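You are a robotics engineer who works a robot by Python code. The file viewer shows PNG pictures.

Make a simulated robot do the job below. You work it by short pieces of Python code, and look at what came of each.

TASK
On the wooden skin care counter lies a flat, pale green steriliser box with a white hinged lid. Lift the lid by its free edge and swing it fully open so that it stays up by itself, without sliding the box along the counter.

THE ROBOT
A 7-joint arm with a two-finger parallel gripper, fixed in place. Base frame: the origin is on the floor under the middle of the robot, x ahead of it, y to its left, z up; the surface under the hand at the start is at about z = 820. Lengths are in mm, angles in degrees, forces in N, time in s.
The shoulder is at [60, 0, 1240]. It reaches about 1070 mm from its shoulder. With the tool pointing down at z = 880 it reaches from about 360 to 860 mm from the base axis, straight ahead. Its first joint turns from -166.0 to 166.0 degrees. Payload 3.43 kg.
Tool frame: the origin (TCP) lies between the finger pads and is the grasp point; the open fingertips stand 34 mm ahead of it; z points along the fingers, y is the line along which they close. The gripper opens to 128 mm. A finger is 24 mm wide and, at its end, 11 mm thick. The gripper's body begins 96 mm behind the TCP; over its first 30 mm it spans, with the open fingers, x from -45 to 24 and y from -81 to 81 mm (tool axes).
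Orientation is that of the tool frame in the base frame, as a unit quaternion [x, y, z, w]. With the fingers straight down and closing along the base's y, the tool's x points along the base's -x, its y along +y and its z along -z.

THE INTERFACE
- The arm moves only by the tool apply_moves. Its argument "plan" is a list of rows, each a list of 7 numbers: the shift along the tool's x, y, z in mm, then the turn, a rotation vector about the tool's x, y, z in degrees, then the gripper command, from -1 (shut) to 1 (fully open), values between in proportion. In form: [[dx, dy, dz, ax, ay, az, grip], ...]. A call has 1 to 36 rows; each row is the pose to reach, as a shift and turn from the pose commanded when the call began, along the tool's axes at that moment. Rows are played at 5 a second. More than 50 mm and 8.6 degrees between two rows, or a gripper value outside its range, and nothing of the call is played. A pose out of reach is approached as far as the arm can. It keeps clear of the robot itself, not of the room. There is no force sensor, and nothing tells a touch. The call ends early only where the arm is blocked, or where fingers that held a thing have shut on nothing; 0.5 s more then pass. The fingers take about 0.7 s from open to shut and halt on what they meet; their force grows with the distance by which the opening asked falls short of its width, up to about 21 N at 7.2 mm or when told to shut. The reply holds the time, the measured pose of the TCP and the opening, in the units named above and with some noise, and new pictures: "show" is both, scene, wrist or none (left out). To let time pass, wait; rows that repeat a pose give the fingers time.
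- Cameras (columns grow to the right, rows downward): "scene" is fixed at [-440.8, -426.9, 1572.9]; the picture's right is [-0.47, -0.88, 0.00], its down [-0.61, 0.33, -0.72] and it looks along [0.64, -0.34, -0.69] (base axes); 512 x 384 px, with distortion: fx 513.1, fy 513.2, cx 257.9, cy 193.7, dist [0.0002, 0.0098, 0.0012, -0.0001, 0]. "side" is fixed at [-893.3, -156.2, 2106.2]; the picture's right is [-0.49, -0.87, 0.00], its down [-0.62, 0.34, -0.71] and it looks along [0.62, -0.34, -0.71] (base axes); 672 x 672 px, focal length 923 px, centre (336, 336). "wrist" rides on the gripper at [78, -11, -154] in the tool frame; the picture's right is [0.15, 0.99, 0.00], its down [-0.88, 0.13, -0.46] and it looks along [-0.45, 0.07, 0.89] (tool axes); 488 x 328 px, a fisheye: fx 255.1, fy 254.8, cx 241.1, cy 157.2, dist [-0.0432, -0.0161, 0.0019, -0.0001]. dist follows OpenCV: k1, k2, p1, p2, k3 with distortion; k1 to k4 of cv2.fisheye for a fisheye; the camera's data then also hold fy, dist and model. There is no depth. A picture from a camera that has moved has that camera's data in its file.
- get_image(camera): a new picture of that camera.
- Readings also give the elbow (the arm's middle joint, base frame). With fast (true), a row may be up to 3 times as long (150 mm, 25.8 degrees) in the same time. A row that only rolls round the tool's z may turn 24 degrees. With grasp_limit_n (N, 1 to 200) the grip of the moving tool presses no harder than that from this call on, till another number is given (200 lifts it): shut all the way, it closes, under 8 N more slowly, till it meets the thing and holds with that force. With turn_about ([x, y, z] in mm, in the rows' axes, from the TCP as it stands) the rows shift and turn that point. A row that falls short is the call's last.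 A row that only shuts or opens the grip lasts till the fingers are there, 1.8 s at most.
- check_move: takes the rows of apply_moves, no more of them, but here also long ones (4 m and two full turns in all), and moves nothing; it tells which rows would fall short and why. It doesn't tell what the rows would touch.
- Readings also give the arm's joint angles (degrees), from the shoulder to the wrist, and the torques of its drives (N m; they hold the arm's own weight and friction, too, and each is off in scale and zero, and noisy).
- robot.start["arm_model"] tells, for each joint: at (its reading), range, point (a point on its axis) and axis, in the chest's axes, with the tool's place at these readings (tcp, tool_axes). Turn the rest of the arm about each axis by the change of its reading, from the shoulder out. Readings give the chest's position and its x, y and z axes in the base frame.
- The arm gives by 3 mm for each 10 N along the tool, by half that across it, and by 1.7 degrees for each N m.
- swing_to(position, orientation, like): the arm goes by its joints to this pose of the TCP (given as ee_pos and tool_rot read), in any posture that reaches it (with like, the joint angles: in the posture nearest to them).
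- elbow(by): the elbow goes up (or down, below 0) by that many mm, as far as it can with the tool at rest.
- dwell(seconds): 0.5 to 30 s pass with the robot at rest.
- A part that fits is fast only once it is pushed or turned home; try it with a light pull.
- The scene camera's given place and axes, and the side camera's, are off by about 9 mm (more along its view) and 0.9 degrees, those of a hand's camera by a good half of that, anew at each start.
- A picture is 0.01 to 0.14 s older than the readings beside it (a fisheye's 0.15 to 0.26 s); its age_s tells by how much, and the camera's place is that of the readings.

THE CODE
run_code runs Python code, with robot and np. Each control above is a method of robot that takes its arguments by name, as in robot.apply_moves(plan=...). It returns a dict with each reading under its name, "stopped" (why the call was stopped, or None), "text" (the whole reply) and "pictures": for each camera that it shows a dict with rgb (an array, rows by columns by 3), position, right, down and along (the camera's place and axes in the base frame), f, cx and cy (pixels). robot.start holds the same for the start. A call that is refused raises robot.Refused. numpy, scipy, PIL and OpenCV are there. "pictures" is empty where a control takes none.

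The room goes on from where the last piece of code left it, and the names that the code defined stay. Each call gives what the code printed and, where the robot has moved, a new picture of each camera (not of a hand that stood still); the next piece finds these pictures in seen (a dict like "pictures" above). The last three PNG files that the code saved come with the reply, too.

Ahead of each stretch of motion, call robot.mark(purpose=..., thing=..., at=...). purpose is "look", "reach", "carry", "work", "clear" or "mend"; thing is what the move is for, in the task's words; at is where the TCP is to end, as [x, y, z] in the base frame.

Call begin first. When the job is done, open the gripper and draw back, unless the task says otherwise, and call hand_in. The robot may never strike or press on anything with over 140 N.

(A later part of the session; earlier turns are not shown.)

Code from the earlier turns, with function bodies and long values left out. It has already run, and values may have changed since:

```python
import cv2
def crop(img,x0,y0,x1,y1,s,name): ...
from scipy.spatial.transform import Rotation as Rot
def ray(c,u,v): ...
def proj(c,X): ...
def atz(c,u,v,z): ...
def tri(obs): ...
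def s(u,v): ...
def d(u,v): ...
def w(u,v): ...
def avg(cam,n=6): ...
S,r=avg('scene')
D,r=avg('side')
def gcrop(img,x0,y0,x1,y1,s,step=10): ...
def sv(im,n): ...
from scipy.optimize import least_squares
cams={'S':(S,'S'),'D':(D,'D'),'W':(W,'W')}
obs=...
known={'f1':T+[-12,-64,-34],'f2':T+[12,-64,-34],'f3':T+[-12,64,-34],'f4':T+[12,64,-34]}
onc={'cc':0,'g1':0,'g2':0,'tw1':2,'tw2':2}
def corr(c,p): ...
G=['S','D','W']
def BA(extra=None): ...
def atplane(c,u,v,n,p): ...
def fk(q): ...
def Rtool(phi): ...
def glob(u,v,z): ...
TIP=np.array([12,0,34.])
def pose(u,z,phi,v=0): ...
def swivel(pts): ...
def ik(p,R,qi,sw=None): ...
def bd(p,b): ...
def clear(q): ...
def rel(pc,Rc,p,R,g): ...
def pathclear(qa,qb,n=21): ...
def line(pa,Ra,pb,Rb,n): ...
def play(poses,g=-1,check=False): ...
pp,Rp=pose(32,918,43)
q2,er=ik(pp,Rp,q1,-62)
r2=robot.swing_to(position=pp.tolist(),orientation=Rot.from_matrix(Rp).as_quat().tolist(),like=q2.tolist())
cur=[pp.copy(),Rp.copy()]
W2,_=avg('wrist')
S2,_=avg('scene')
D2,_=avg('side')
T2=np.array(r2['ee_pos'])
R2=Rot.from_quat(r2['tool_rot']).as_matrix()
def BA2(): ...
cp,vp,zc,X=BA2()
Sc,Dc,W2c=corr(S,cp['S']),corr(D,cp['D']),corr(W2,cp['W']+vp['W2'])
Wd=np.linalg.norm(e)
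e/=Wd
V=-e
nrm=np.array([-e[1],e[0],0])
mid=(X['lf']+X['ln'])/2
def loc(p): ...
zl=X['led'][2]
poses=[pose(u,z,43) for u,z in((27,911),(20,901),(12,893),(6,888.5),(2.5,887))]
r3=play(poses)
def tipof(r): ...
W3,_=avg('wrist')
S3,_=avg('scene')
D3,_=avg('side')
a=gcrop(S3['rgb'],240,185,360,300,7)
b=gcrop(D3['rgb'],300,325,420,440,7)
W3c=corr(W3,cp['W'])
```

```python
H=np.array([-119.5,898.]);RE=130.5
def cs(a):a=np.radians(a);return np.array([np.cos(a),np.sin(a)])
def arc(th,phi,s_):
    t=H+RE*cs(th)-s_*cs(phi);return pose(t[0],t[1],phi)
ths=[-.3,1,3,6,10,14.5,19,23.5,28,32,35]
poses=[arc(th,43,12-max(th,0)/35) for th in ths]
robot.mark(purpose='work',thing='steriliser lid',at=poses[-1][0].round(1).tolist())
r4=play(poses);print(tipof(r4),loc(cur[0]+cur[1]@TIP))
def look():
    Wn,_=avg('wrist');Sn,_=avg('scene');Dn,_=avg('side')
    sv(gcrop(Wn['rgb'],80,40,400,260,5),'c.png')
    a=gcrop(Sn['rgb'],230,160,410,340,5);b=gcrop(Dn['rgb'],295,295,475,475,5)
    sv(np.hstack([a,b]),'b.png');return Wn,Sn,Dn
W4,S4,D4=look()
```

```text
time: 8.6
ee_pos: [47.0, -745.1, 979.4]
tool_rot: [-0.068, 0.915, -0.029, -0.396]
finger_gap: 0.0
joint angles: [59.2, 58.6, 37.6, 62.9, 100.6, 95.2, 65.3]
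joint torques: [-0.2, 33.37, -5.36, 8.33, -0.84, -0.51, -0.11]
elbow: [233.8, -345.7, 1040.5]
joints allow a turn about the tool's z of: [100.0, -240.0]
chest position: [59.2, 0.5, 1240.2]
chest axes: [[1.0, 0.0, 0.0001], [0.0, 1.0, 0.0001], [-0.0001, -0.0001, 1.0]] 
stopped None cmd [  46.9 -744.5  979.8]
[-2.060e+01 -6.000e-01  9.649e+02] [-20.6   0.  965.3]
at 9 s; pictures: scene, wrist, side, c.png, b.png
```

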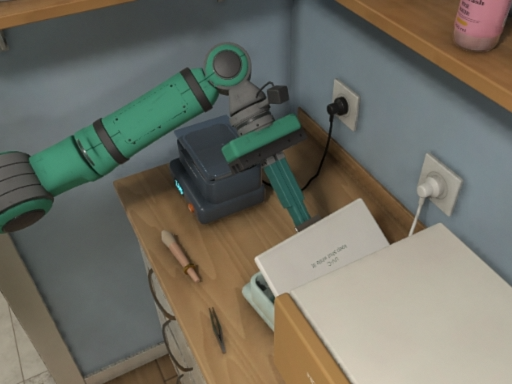

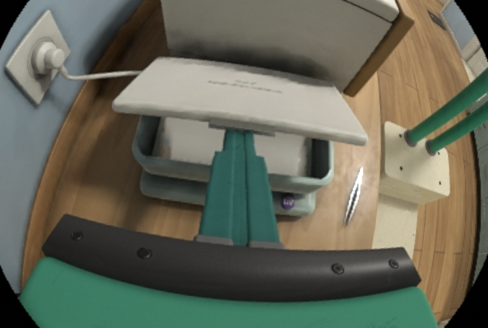

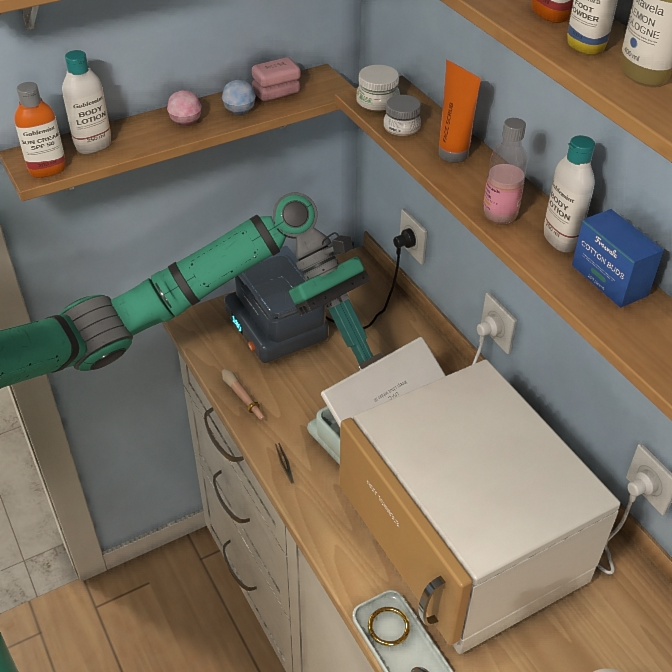

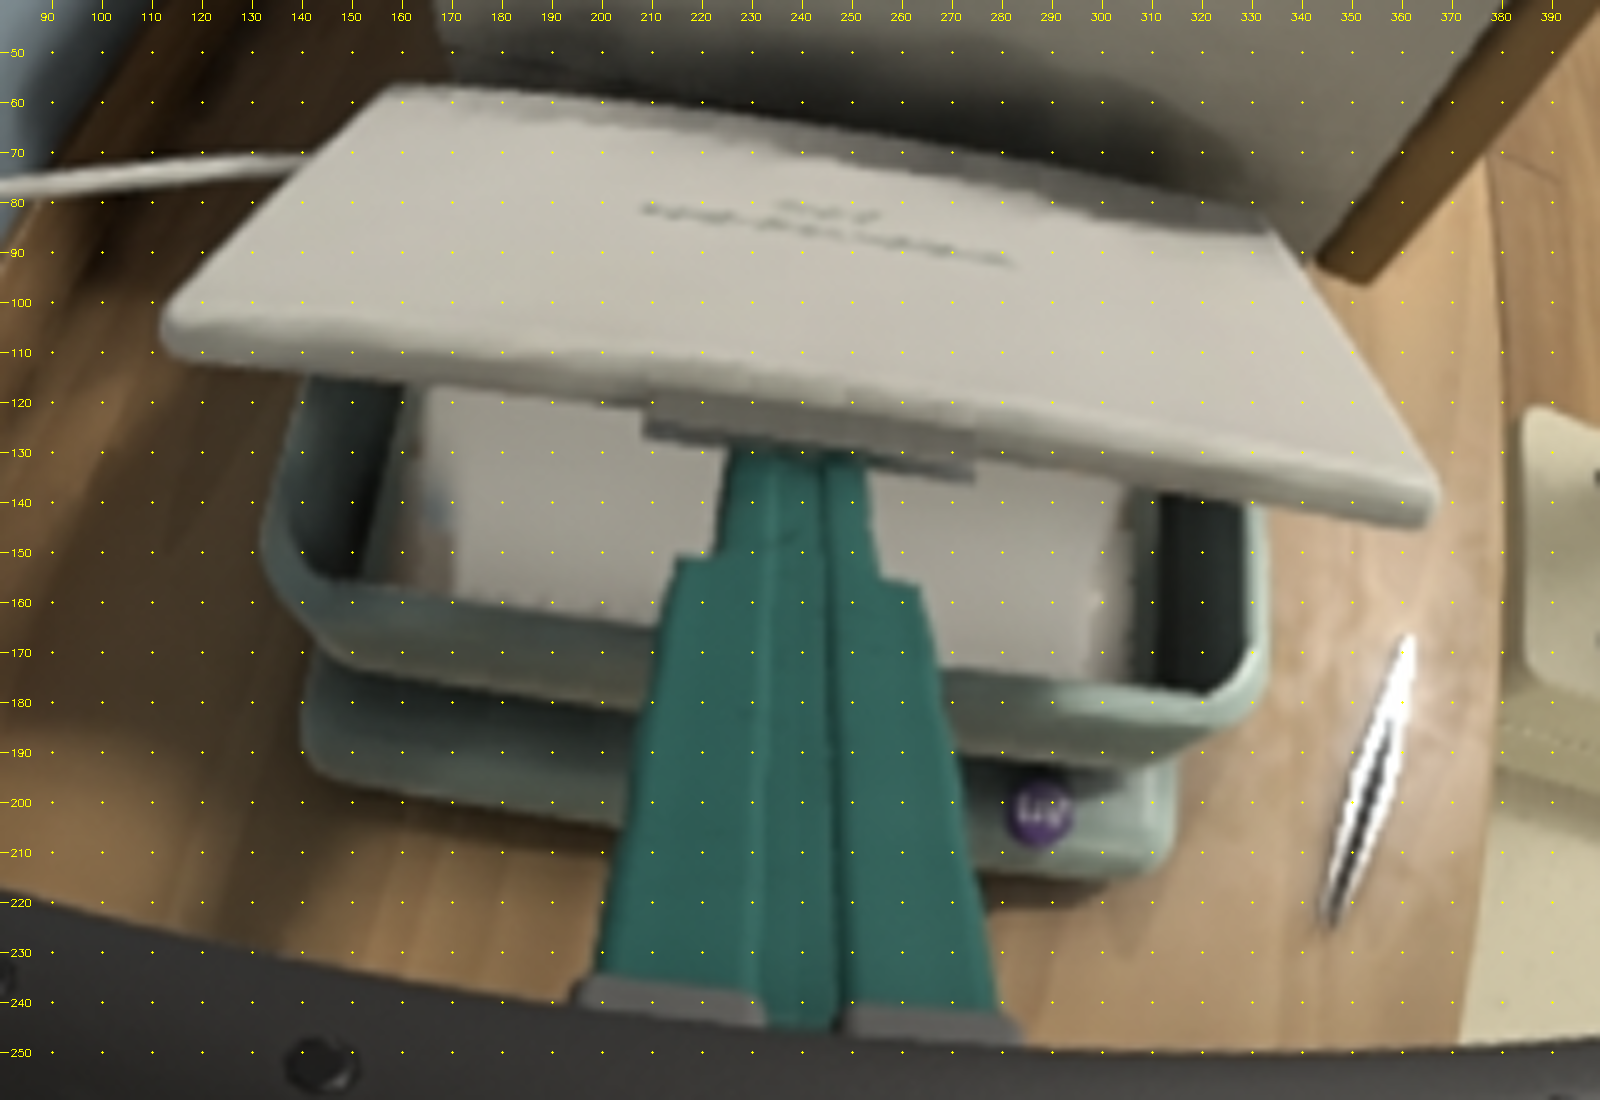

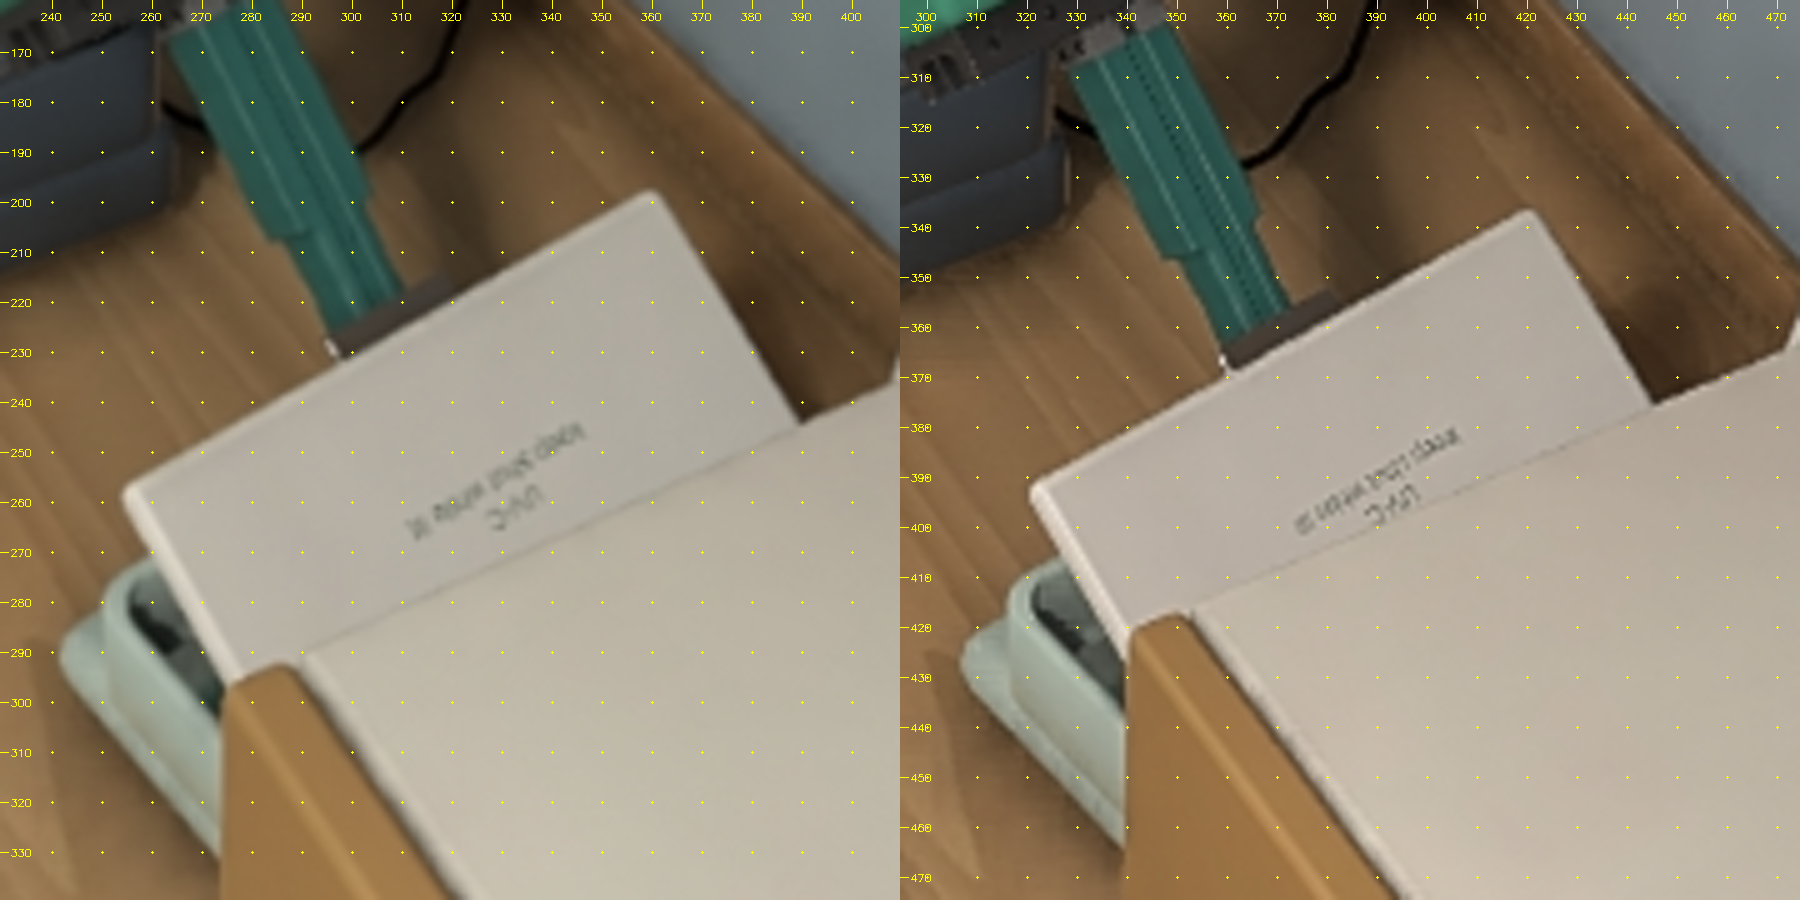

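```python
def lidpt(Xp,Hh,th):
    l=np.array([(Xp-mid)@nrm,(Xp-mid)@V,Xp[2]]);a,b=l[0]-Hh[0],l[2]-Hh[1];c,s_=cs(th)
    return glob(Hh[0]+a*c-b*s_,l[1],Hh[1]+a*s_+b*c)
W4c=corr(W4,cp['W'])
LO=[[(Sc,dict(ln=(255.3,255.7),lf=(360.5,197),tn=(294.5,227.5),tf=(317.5,214.3),k=(346,245),it=(311.5,266.3))),
     (Dc,dict(ln=(321.3,390.7),lf=(421,336),tn=(358.5,365),tf=(380.5,352.3),k=(406,381),it=(374,400.3))),
     (W4c,dict(ln=(368,135.5),lf=(111,101.5),tn=(274.7,133.5),tf=(208,123.7),k=(208,81),it=(282,92.5),rf=(157,56.5),rn=(333,84)))]]
def fitH():
    def f(x):
        r=[]
        for i,L in enumerate(LO):
            for c,o in L:
                r+=list((proj(c,[lidpt(X[n],x[:2],x[2+i]) for n in o])-np.array(list(o.values()))).ravel())
        return np.array(r)
    s_=least_squares(f,np.r_[H,[35+30*i for i in range(len(LO))]],loss='soft_l1');print(s_.x.round(1),s_.fun.round(1));return s_.x
xh=fitH()
print('btn',proj(W4c,X['btn']))
def inlid(t,Hh,th):
    dd=np.array([t[0],t[2]])-Hh;c,s_=cs(th);return np.array([dd@[c,s_]+Hh[0],dd@[-s_,c]+Hh[1]]).round(1)
print('tip in closed-lid coords',inlid(tipof(r4),xh[:2],xh[2]))
T4=np.array(r4['ee_pos']);R4=Rot.from_quat(r4['tool_rot']).as_matrix()
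print([proj(W4c,T4+R4@[12,0,34-s_])[0].round(1).tolist() for s_ in(0,5,10,15)])
sv(gcrop(W4['rgb'],195,100,295,160,12),'c.png')
```

```text
[-130.2  895.    31.2] [ 0.7  1.7 -0.2  0.2 -0.3 -0.3  0.7 -0.4 -0.3 -0.4  0.6 -0.9  1.2  1.
  0.2  0.1 -1.  -0.4 -0.2 -0.1 -0.2 -0.1 -0.2 -0.7 -0.3  0.7 -0.4  0.3
 -0.  -1.  -1.1 -0.4 -1.4  0.9 -0.9 -0.1  0.2  0.1 -2.  -2.4]
btn [[286.20338306 202.93053354]]
tip in closed-lid coords [-3.000e-01  8.981e+02]
[[239.6, 125.1], [239.5, 127.4], [239.5, 129.8], [239.4, 132.3]]
at 9 s; pictures: c.png
```

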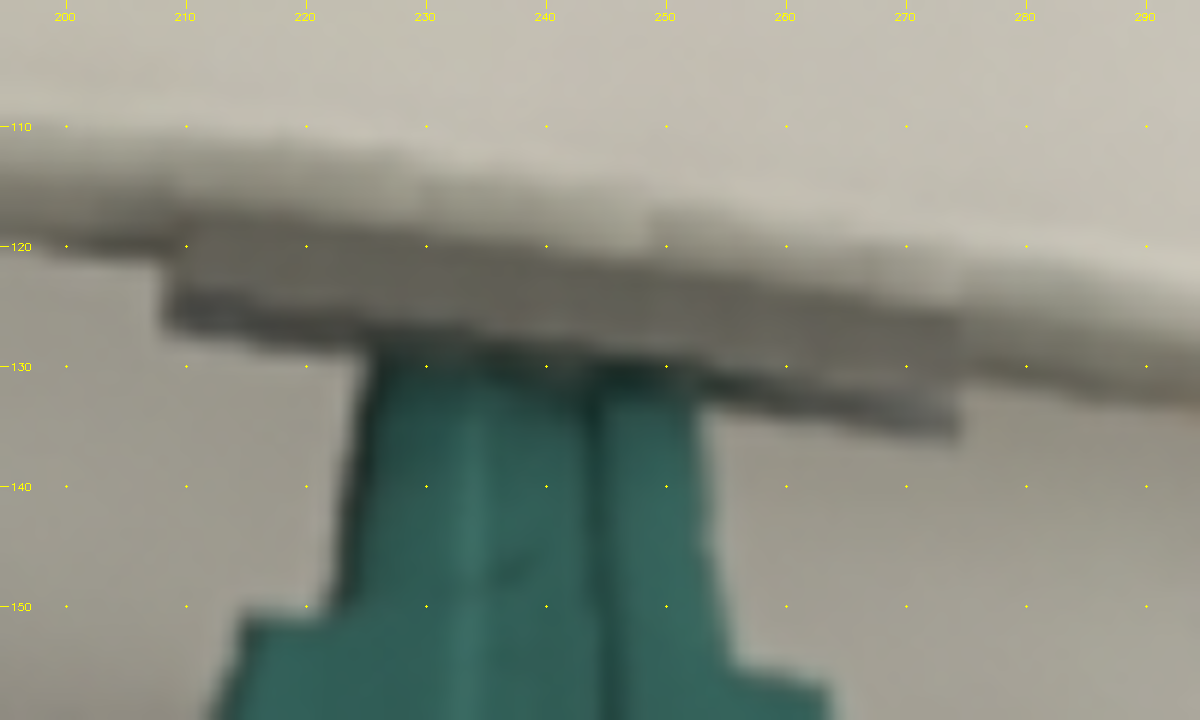

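```python
H=np.array([-124.,896.5])
def arc2(al,rr,phi):
    t=H+rr*cs(al);return pose(t[0],t[1],phi)
t0=loc(cur[0]+cur[1]@TIP)[[0,2]]-H;r0_=np.linalg.norm(t0);a0=np.degrees(np.arctan2(t0[1],t0[0]));print(r0_,a0)
fs=[.07,.18,.3,.43,.56,.69,.81,.92,1]
poses=[arc2(a0+(71-a0)*f_,r0_+(126-r0_)*f_,43+16*f_) for f_ in fs]
print(play(poses,check=True))
robot.mark(purpose='work',thing='steriliser lid',at=poses[-1][0].round(1).tolist())
r5=play(poses);print(tipof(r5),loc(cur[0]+cur[1]@TIP),clear(np.array(r5['joint angles'])))
W5,S5,D5=look()
```

```text
124.19742348374218 33.63888774547579
every row is in reach
time: 10.8
ee_pos: [-17.9, -753.1, 1037.6]
tool_rot: [-0.074, 0.961, -0.021, -0.266]
finger_gap: 0.0
joint angles: [65.9, 67.9, 43.2, 64.9, 107.3, 99.6, 52.5]
joint torques: [0.37, 33.85, -6.46, 7.3, -0.42, -0.54, -0.22]
elbow: [203.5, -389.8, 1101.0]
joints allow a turn about the tool's z of: [120.0, -230.0]
chest position: [59.3, 0.4, 1240.1]
chest axes: [[1.0, 0.0, 0.0001], [0.0, 1.0, 0.0001], [-0.0001, -0.0001, 1.0]] 
stopped None cmd [ -19.9 -754.5 1038.6]
[-8.0700e+01  1.0000e+00  1.0146e+03] [ -83.     0.  1015.6] {'shelfx': 121, 'bottles': 160, 'shelfy': 75, 'cleaner': 197, 'warmer': 152, 'counter': 242}
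at 11 s; pictures: scene, wrist, side, c.png, b.png
```

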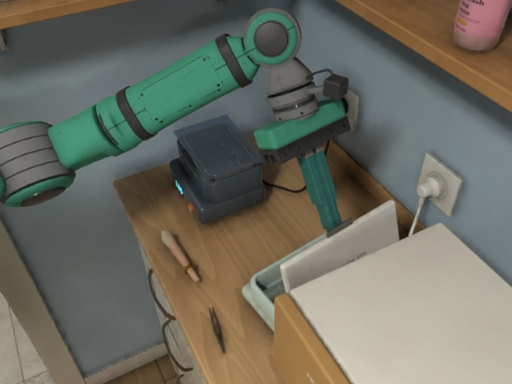

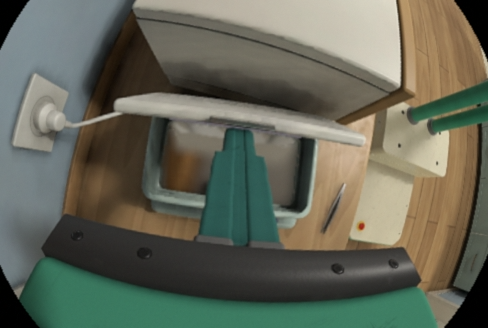

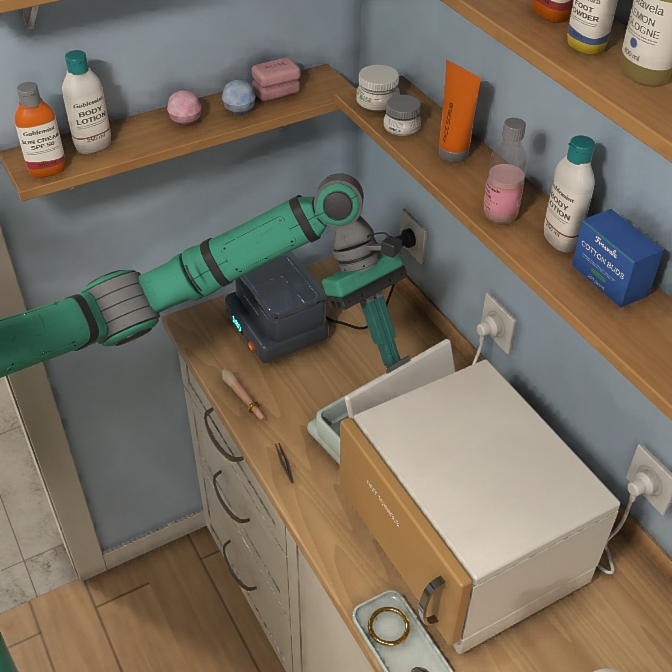

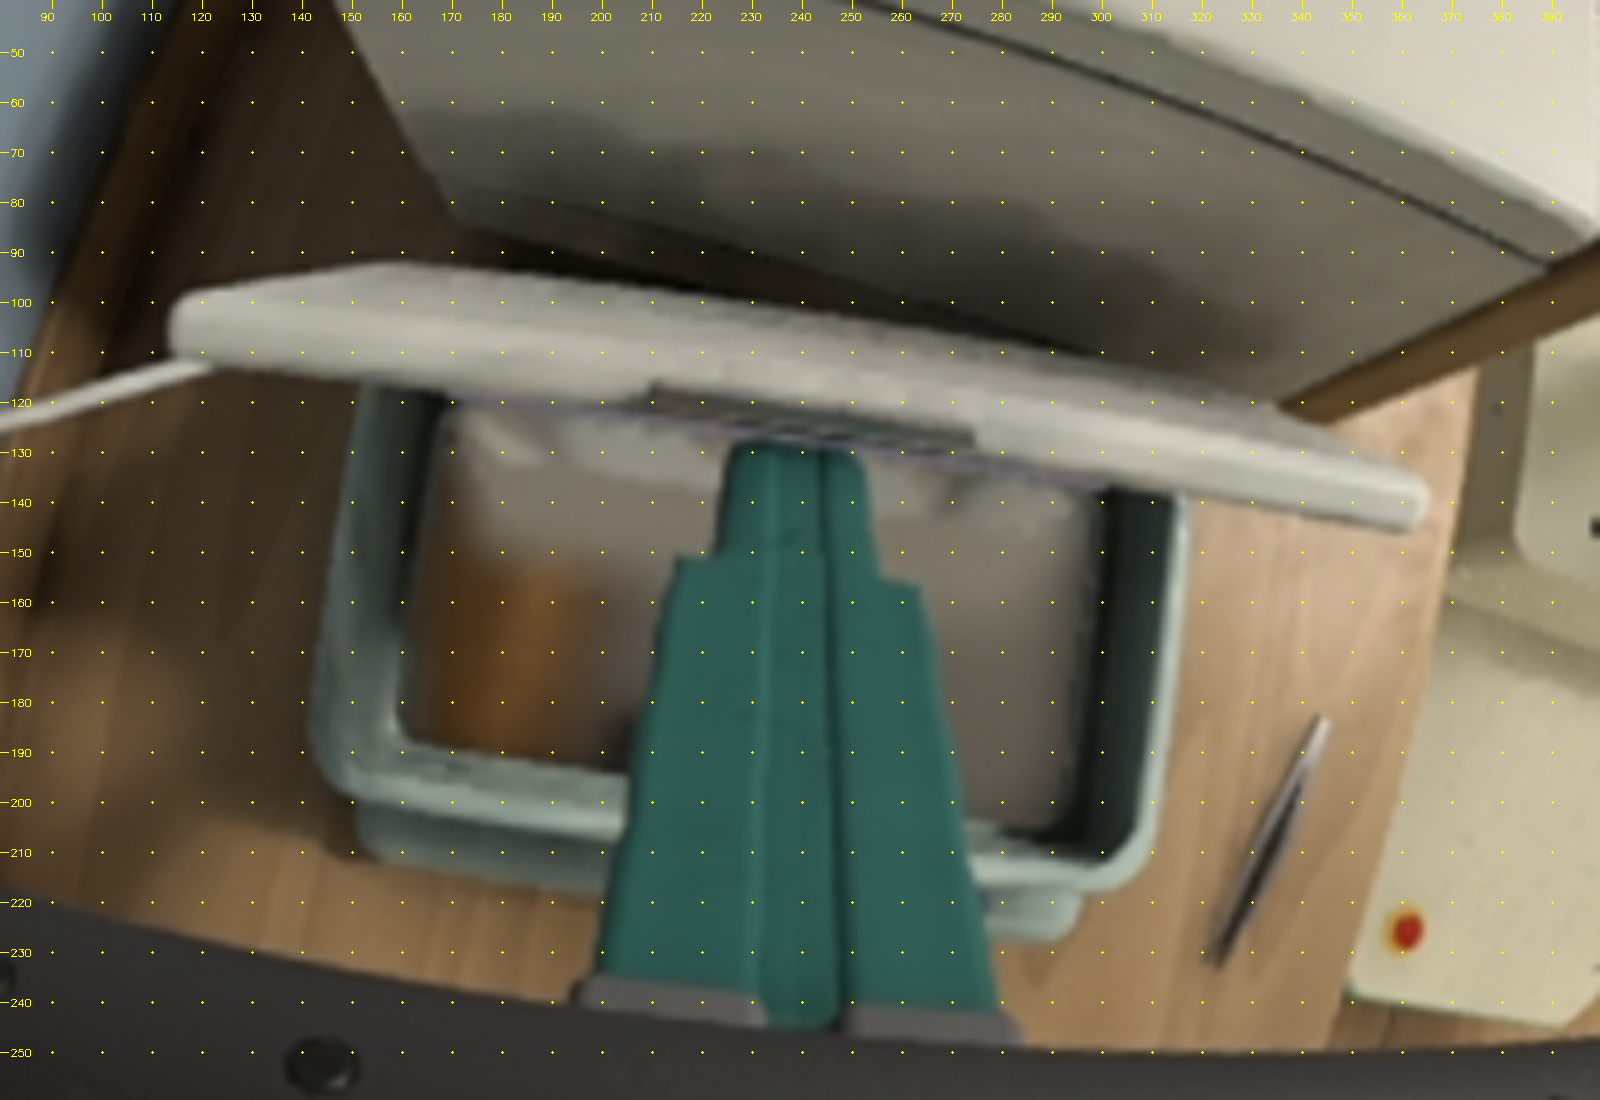

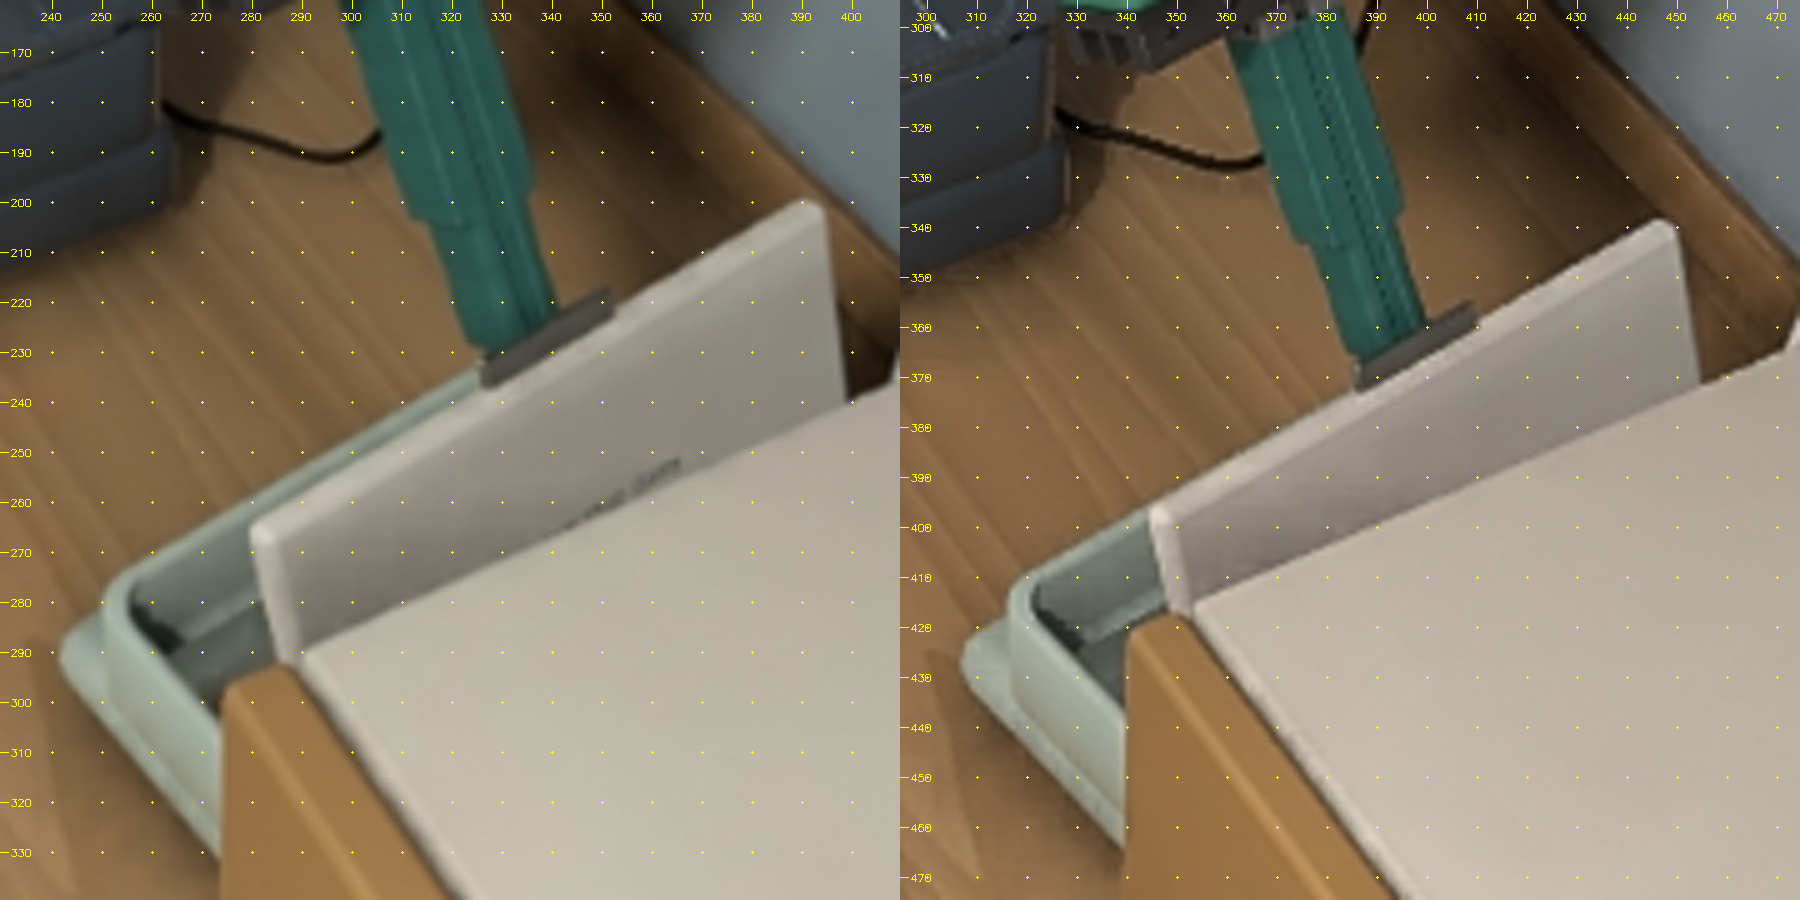

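```python
W5c=corr(W5,cp['W'])
LO.append([(Sc,dict(ln=(283.5,267),lf=(394.5,201),tn=(325.5,232),tf=(352,217.3),k=(365.5,252))),
           (Dc,dict(ln=(347.5,398.5),lf=(450,339.5),tn=(385.5,368.3),tf=(409.3,355))),
           (W5c,dict(ln=(366.5,136),lf=(114,99.5),tn=(274.7,126),tf=(209.5,116),rf=(156,92)))])
xh=fitH()
print('tip in closed-lid coords',inlid(tipof(r5),xh[:2],xh[3]))
print('warmer corner',tri([(Sc,290,291),(Dc,353,417),(W5c,400,87)]),tri([(Sc,441,222.7),(Dc,486,360),(W5c,133,8)]))
print('warmer foot',atz(W5c,171,84,826),'seam',atz(W5c,290,51.5,1012),atz(W5c,389,93,1012),'top',atz(W5c,340,58,1036),atz(W5c,390,82,1036))
for th in(70,80,85,90,93,95,98,100,105):print(th,lidpt(X['ln'],xh[:2],th).round(1),lidpt(X['rn'],xh[:2],th).round(1))
sv(gcrop(W5['rgb'],100,0,440,170,4),'c.png')
```

```text
[-125.8  895.7   32.2   68.8] [ 0.9  2.  -0.1  0.5 -0.1 -0.1  0.8 -0.2 -0.4  0.1  0.5 -0.4  1.3  1.3
  0.3  0.4 -0.8 -0.2 -0.1  0.1 -0.3  0.4 -0.3 -0.3 -0.6  0.5 -0.1  0.2
 -0.1 -1.4 -1.  -0.8 -1.4  1.8 -1.2  0.7  0.3  1.8 -2.6 -0.9  0.9  0.
 -0.1 -0.8  1.2 -0.2  0.  -0.4 -0.1 -0.8  0.7 -0.3 -0.4  0.   0.3 -0.3
 -0.1 -0.2 -2.  -1.7 -1.5  0.3 -0.5 -0.3 -2.5  0.6 -0.2 -0.6]
tip in closed-lid coords [  1.4 896.7]
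warmer corner (array([-121.8, -631.8, 1036.9]), [0.6, 0.7, 0.2]) (array([-120.7, -879. , 1036.2]), [1.0, 0.4, 1.4])
warmer foot [-120.30208662 -880.6973308   826.        ] seam [-124.65366551 -734.4533085  1012.        ] [-124.9170541  -627.36593588 1012.        ] top [-121.89673638 -696.05475505 1036.        ] [-121.83841748 -643.36122828 1036.        ]
70 [ -74.3 -653.5 1018. ] [-114.7 -659.9  904.1]
80 [ -95.8 -656.7 1021.6] [-116.  -660.1  902.4]
85 [-106.7 -658.3 1022. ] [-116.6 -660.2  901.5]
90 [-117.6 -660.  1021.5] [-117.  -660.3  900.5]
93 [-124.1 -660.9 1020.7] [-117.3 -660.3  899.9]
95 [-128.4 -661.6 1019.9] [-117.4 -660.3  899.5]
98 [-134.8 -662.5 1018.6] [-117.6 -660.3  898.9]
100 [-139.  -663.2 1017.5] [-117.7 -660.3  898.5]
105 [-149.4 -664.7 1014.1] [-117.9 -660.4  897.4]
at 11 s; pictures: c.png
```

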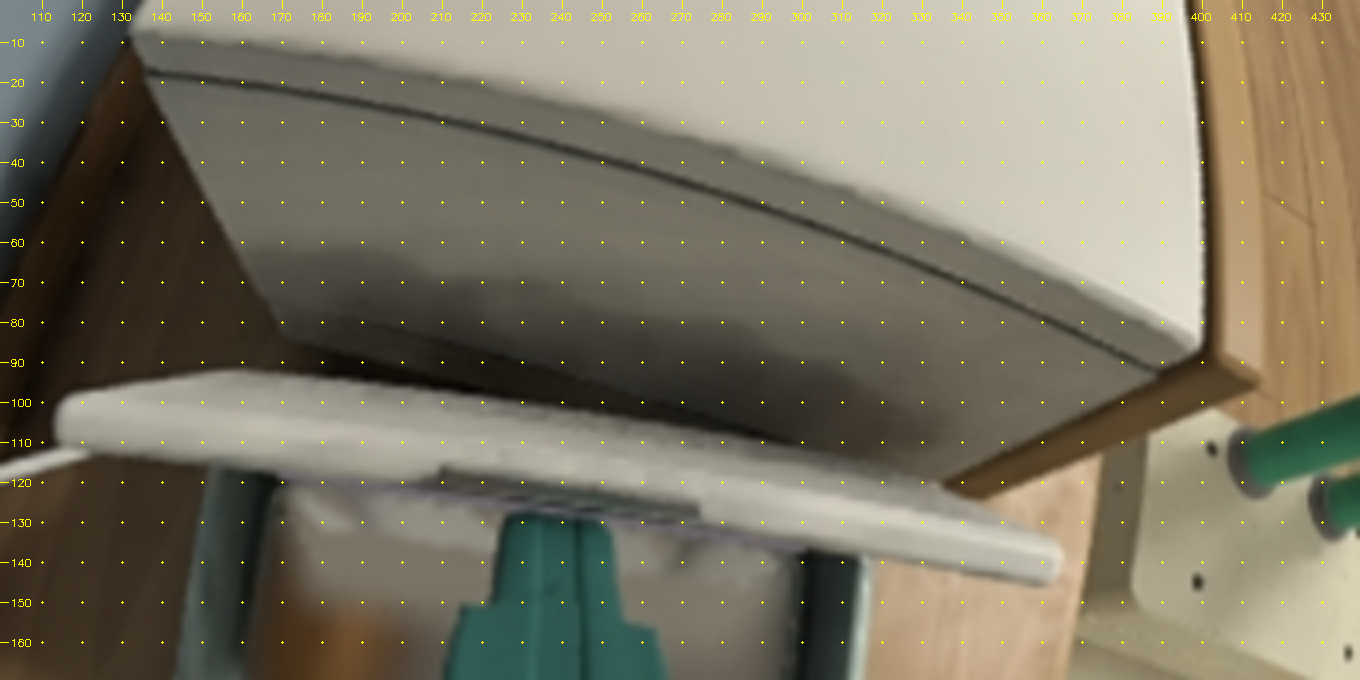

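```python
H=np.array([-125.5,895.8])
t0=loc(cur[0]+cur[1]@TIP)[[0,2]]-H;r0_=np.linalg.norm(t0);a0=np.degrees(np.arctan2(t0[1],t0[0]));print(r0_,a0)
fs=[.12,.3,.5,.68,.83,.93,1]
poses=[arc2(a0+(89.5-a0)*f_,r0_,59+9*f_) for f_ in fs]
print(play(poses,check=True))
robot.mark(purpose='work',thing='steriliser lid',at=poses[-1][0].round(1).tolist())
r6=play(poses);print(tipof(r6),loc(cur[0]+cur[1]@TIP),clear(np.array(r6['joint angles'])))
W6,S6,D6=look()
```

```text
127.11526265559151 70.46745592065345
every row is in reach
time: 12.5
ee_pos: [-66.4, -761.5, 1049.8]
tool_rot: [-0.071, 0.979, -0.016, -0.19]
finger_gap: 0.0
joint angles: [71.8, 73.6, 47.8, 60.8, 110.3, 101.1, 48.7]
joint torques: [-0.91, 32.92, -5.67, 5.92, -0.13, 0.12, -0.04]
elbow: [162.8, -413.6, 1141.0]
joints allow a turn about the tool's z of: [120.0, -230.0]
chest position: [59.2, 0.5, 1240.2]
chest axes: [[1.0, 0.0, 0.0002], [0.0, 1.0, 0.0001], [-0.0002, -0.0001, 1.0]] 
stopped None cmd [ -64.8 -761.3 1049.9]
[-126.     0.  1022.8] [-124.4    0.  1022.9] {'shelfx': 129, 'bottles': 167, 'shelfy': 57, 'cleaner': 225, 'warmer': 126, 'counter': 271}
at 13 s; pictures: scene, wrist, side, c.png, b.png
```

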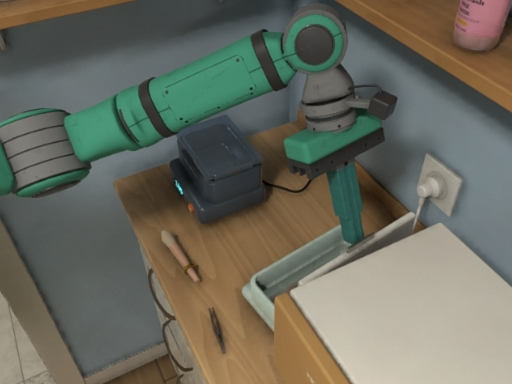

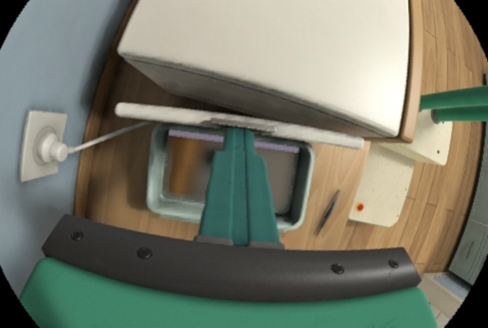

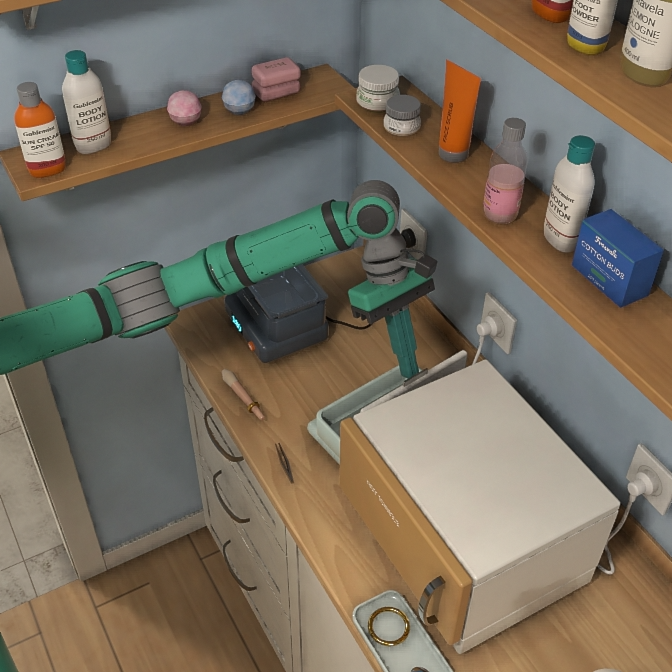

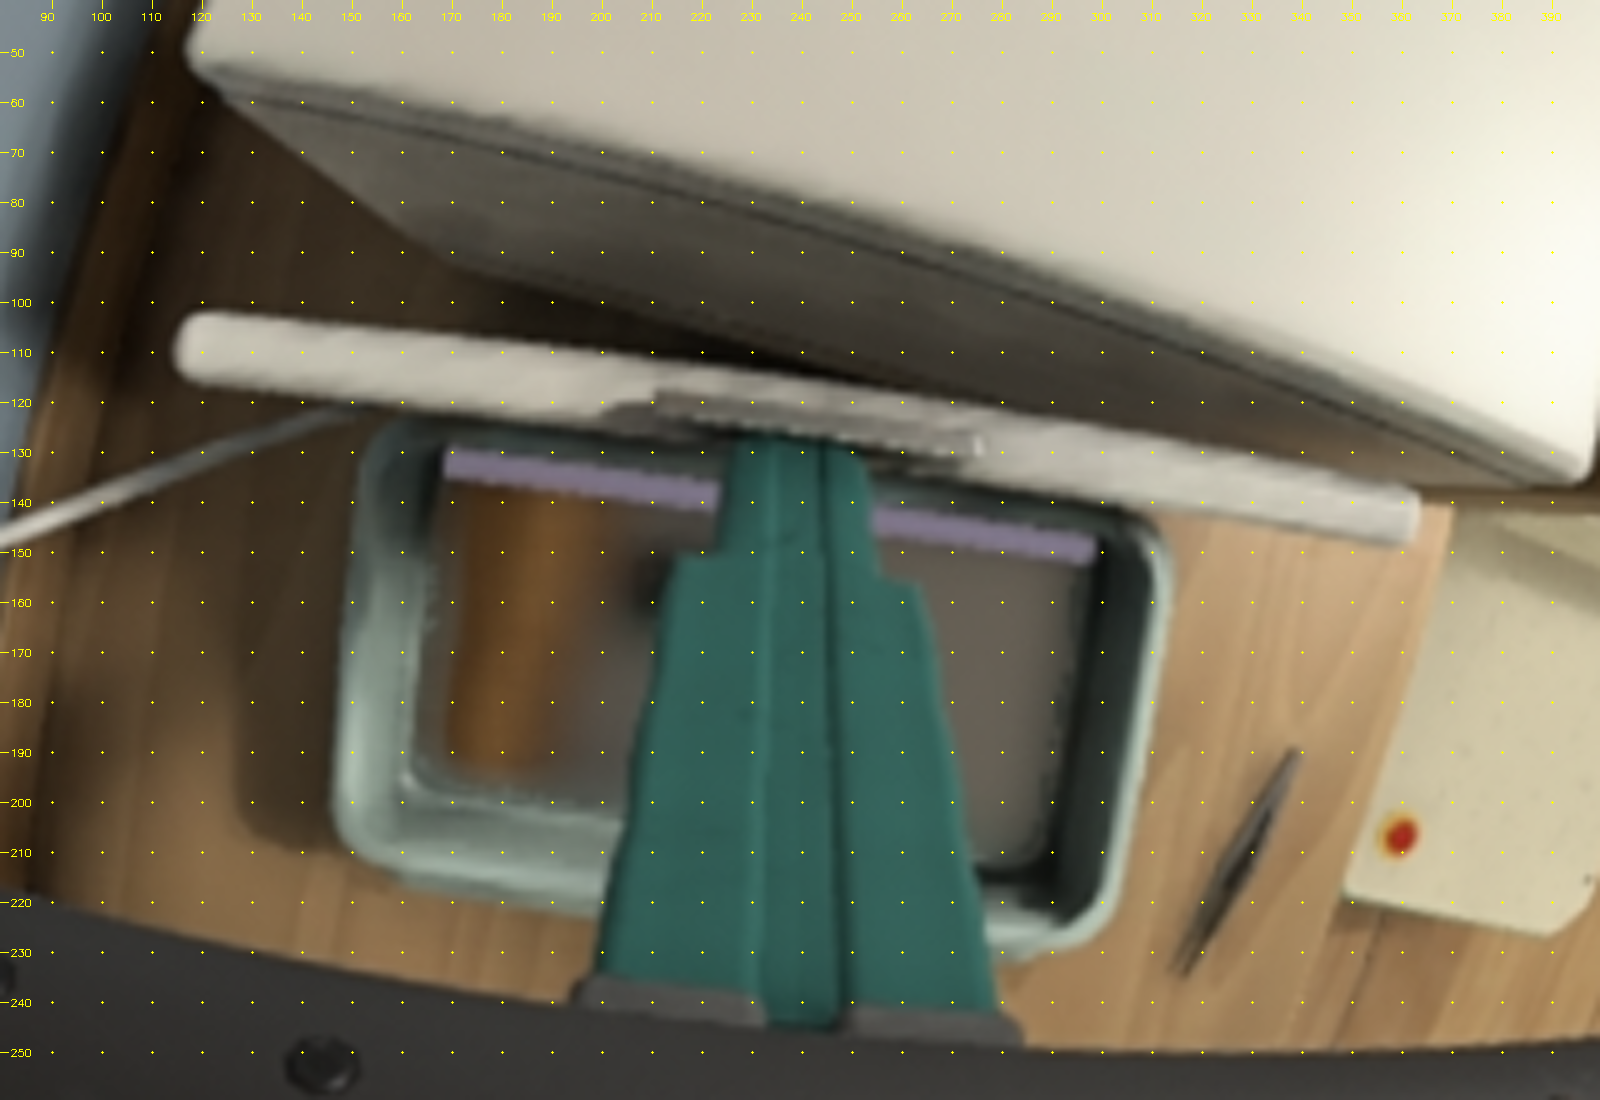

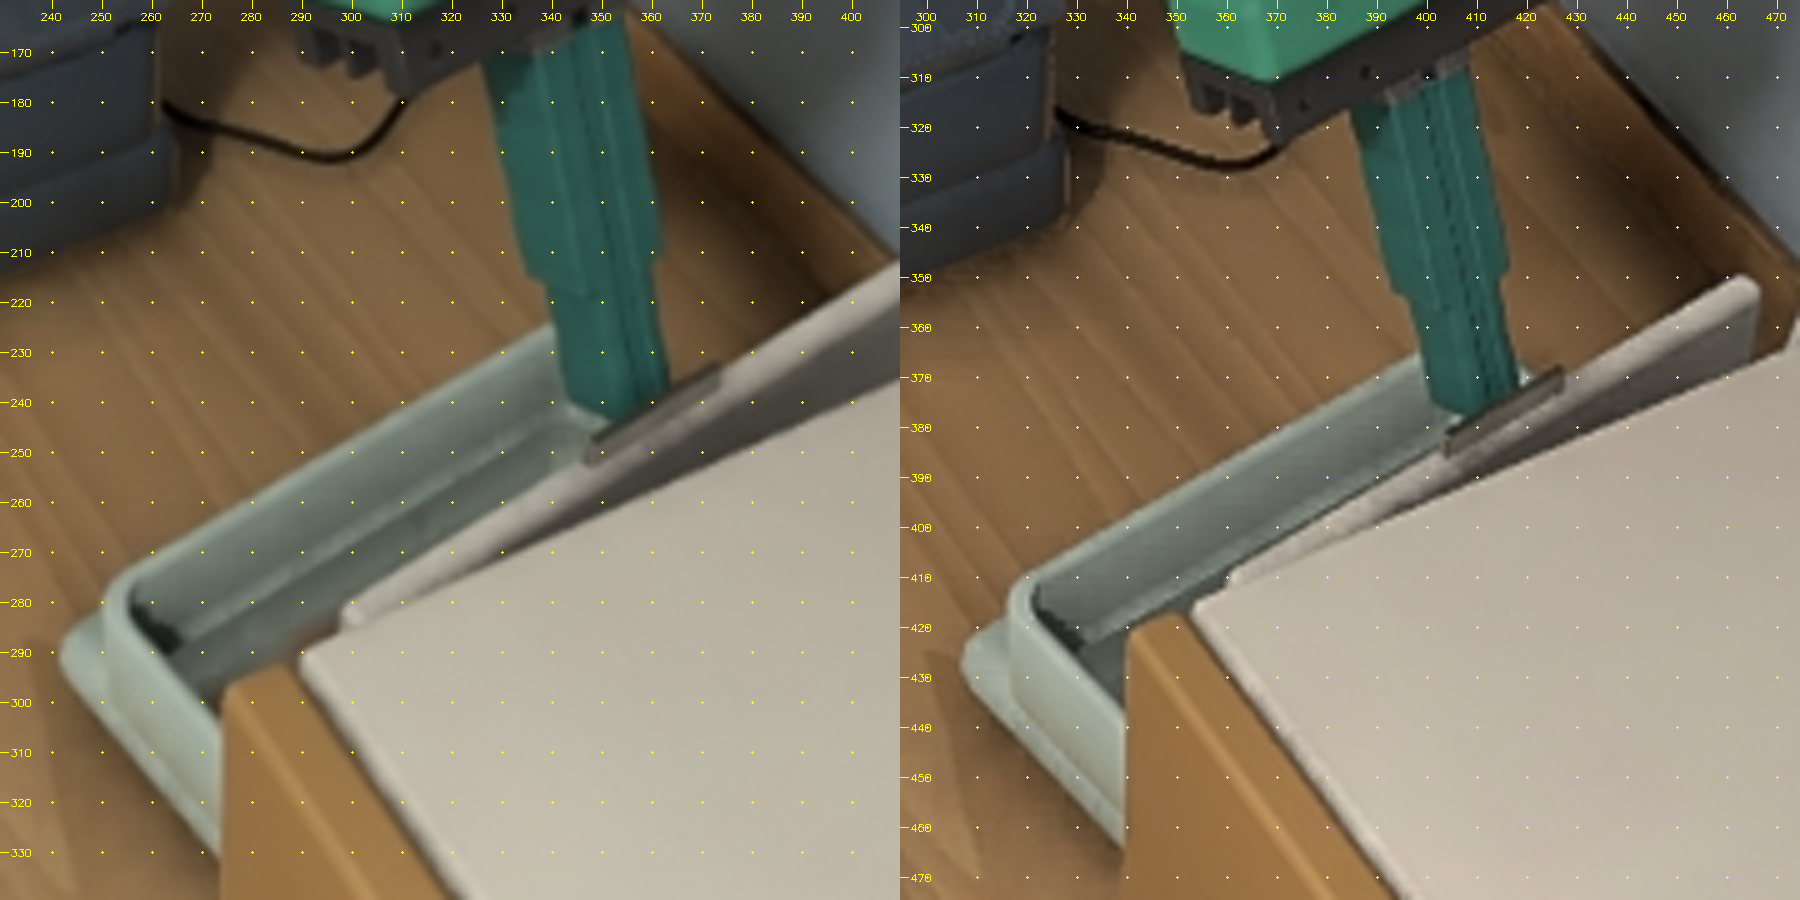

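```python
W6c=corr(W6,cp['W'])
sv(gcrop(W6['rgb'],320,100,420,170,12),'c.png')
a=gcrop(S6['rgb'],380,190,450,250,10);b=gcrop(S6['rgb'],275,255,345,315,10)
sv(np.hstack([a,b]),'b.png')
LO=LO[:2]+[[(Sc,dict(tn=(347.3,247.5),tf=(373.7,233))),
           (Dc,dict(lf=(466.7,352),tn=(404,381.5),tf=(427.3,368.5))),
           (W6c,dict(ln=(364.5,137.3),lf=(115.5,101.7),tn=(276.5,126.3),tf=(210.5,117)))]]
xh=fitH()
print('tip in lid',inlid(tipof(r6),xh[:2],xh[4]))
print('seam end',tri([(W5c,389,93),(W6c,386,137)]))
for z in(1021,):
    print('lid corner',atz(W6c,362,137,z),'seam',atz(W6c,362,127.5,z),atz(W6c,300,104,z))
print('top edge',atz(W6c,360,120,1036),atz(W6c,300,99,1036))
def boxshift(Sa,Sb,box):
    x0,y0,x1,y1=box
    a=cv2.cvtColor(Sa['rgb'],cv2.COLOR_RGB2LAB)[...,1].astype(np.float32);b=cv2.cvtColor(Sb['rgb'],cv2.COLOR_RGB2LAB)[...,1].astype(np.float32)
    A=cv2.resize(a[y0:y1,x0:x1],None,fx=8,fy=8,interpolation=cv2.INTER_CUBIC);B=cv2.resize(b[y0-8:y1+8,x0-8:x1+8],None,fx=8,fy=8,interpolation=cv2.INTER_CUBIC)
    m=cv2.matchTemplate(B,A,cv2.TM_CCOEFF_NORMED);_,v,_,l=cv2.minMaxLoc(m);return np.array(l)/8-8,round(v,3)
print(boxshift(S,S6,(236,282,251,308)),boxshift(D,D6,(301,418,316,443)))
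```

```text
[-125.8  895.7   32.2   68.8   87.9] [ 0.9  2.  -0.1  0.5 -0.1 -0.   0.8 -0.2 -0.4  0.1  0.5 -0.4  1.3  1.4
  0.3  0.4 -0.8 -0.2 -0.1  0.1 -0.3  0.4 -0.3 -0.2 -0.6  0.5 -0.1  0.2
 -0.1 -1.4 -1.  -0.8 -1.4  1.7 -1.2  0.6  0.3  1.8 -2.6 -0.9  0.9  0.
 -0.1 -0.8  1.2 -0.2  0.  -0.4 -0.1 -0.8  0.7 -0.3 -0.4  0.   0.3 -0.3
 -0.1 -0.2 -2.  -1.7 -1.5  0.3 -0.5 -0.3 -2.5  0.6 -0.2 -0.6  2.1  0.7
  1.4 -0.9  0.6 -0.1  0.6  0.3  0.7 -0.4 -3.3 -1.4 -3.   2.5 -4.6 -0.1
 -5.   0.9]
tip in lid [  1.2 900.4]
seam end (array([-121.4, -630.5, 1018.4]), [1.0, 1.0])
lid corner [-112.59636761 -657.74605856 1021.        ] seam [-120.66140822 -660.11438286 1021.        ] [-121.19957272 -721.41064752 1021.        ]
top edge [-123.0226705  -671.91156639 1036.        ] [-121.94998516 -726.05524994 1036.        ]
(array([0., 0.]), 0.996) (array([0., 0.]), 0.996)
at 13 s; pictures: c.png, b.png
```

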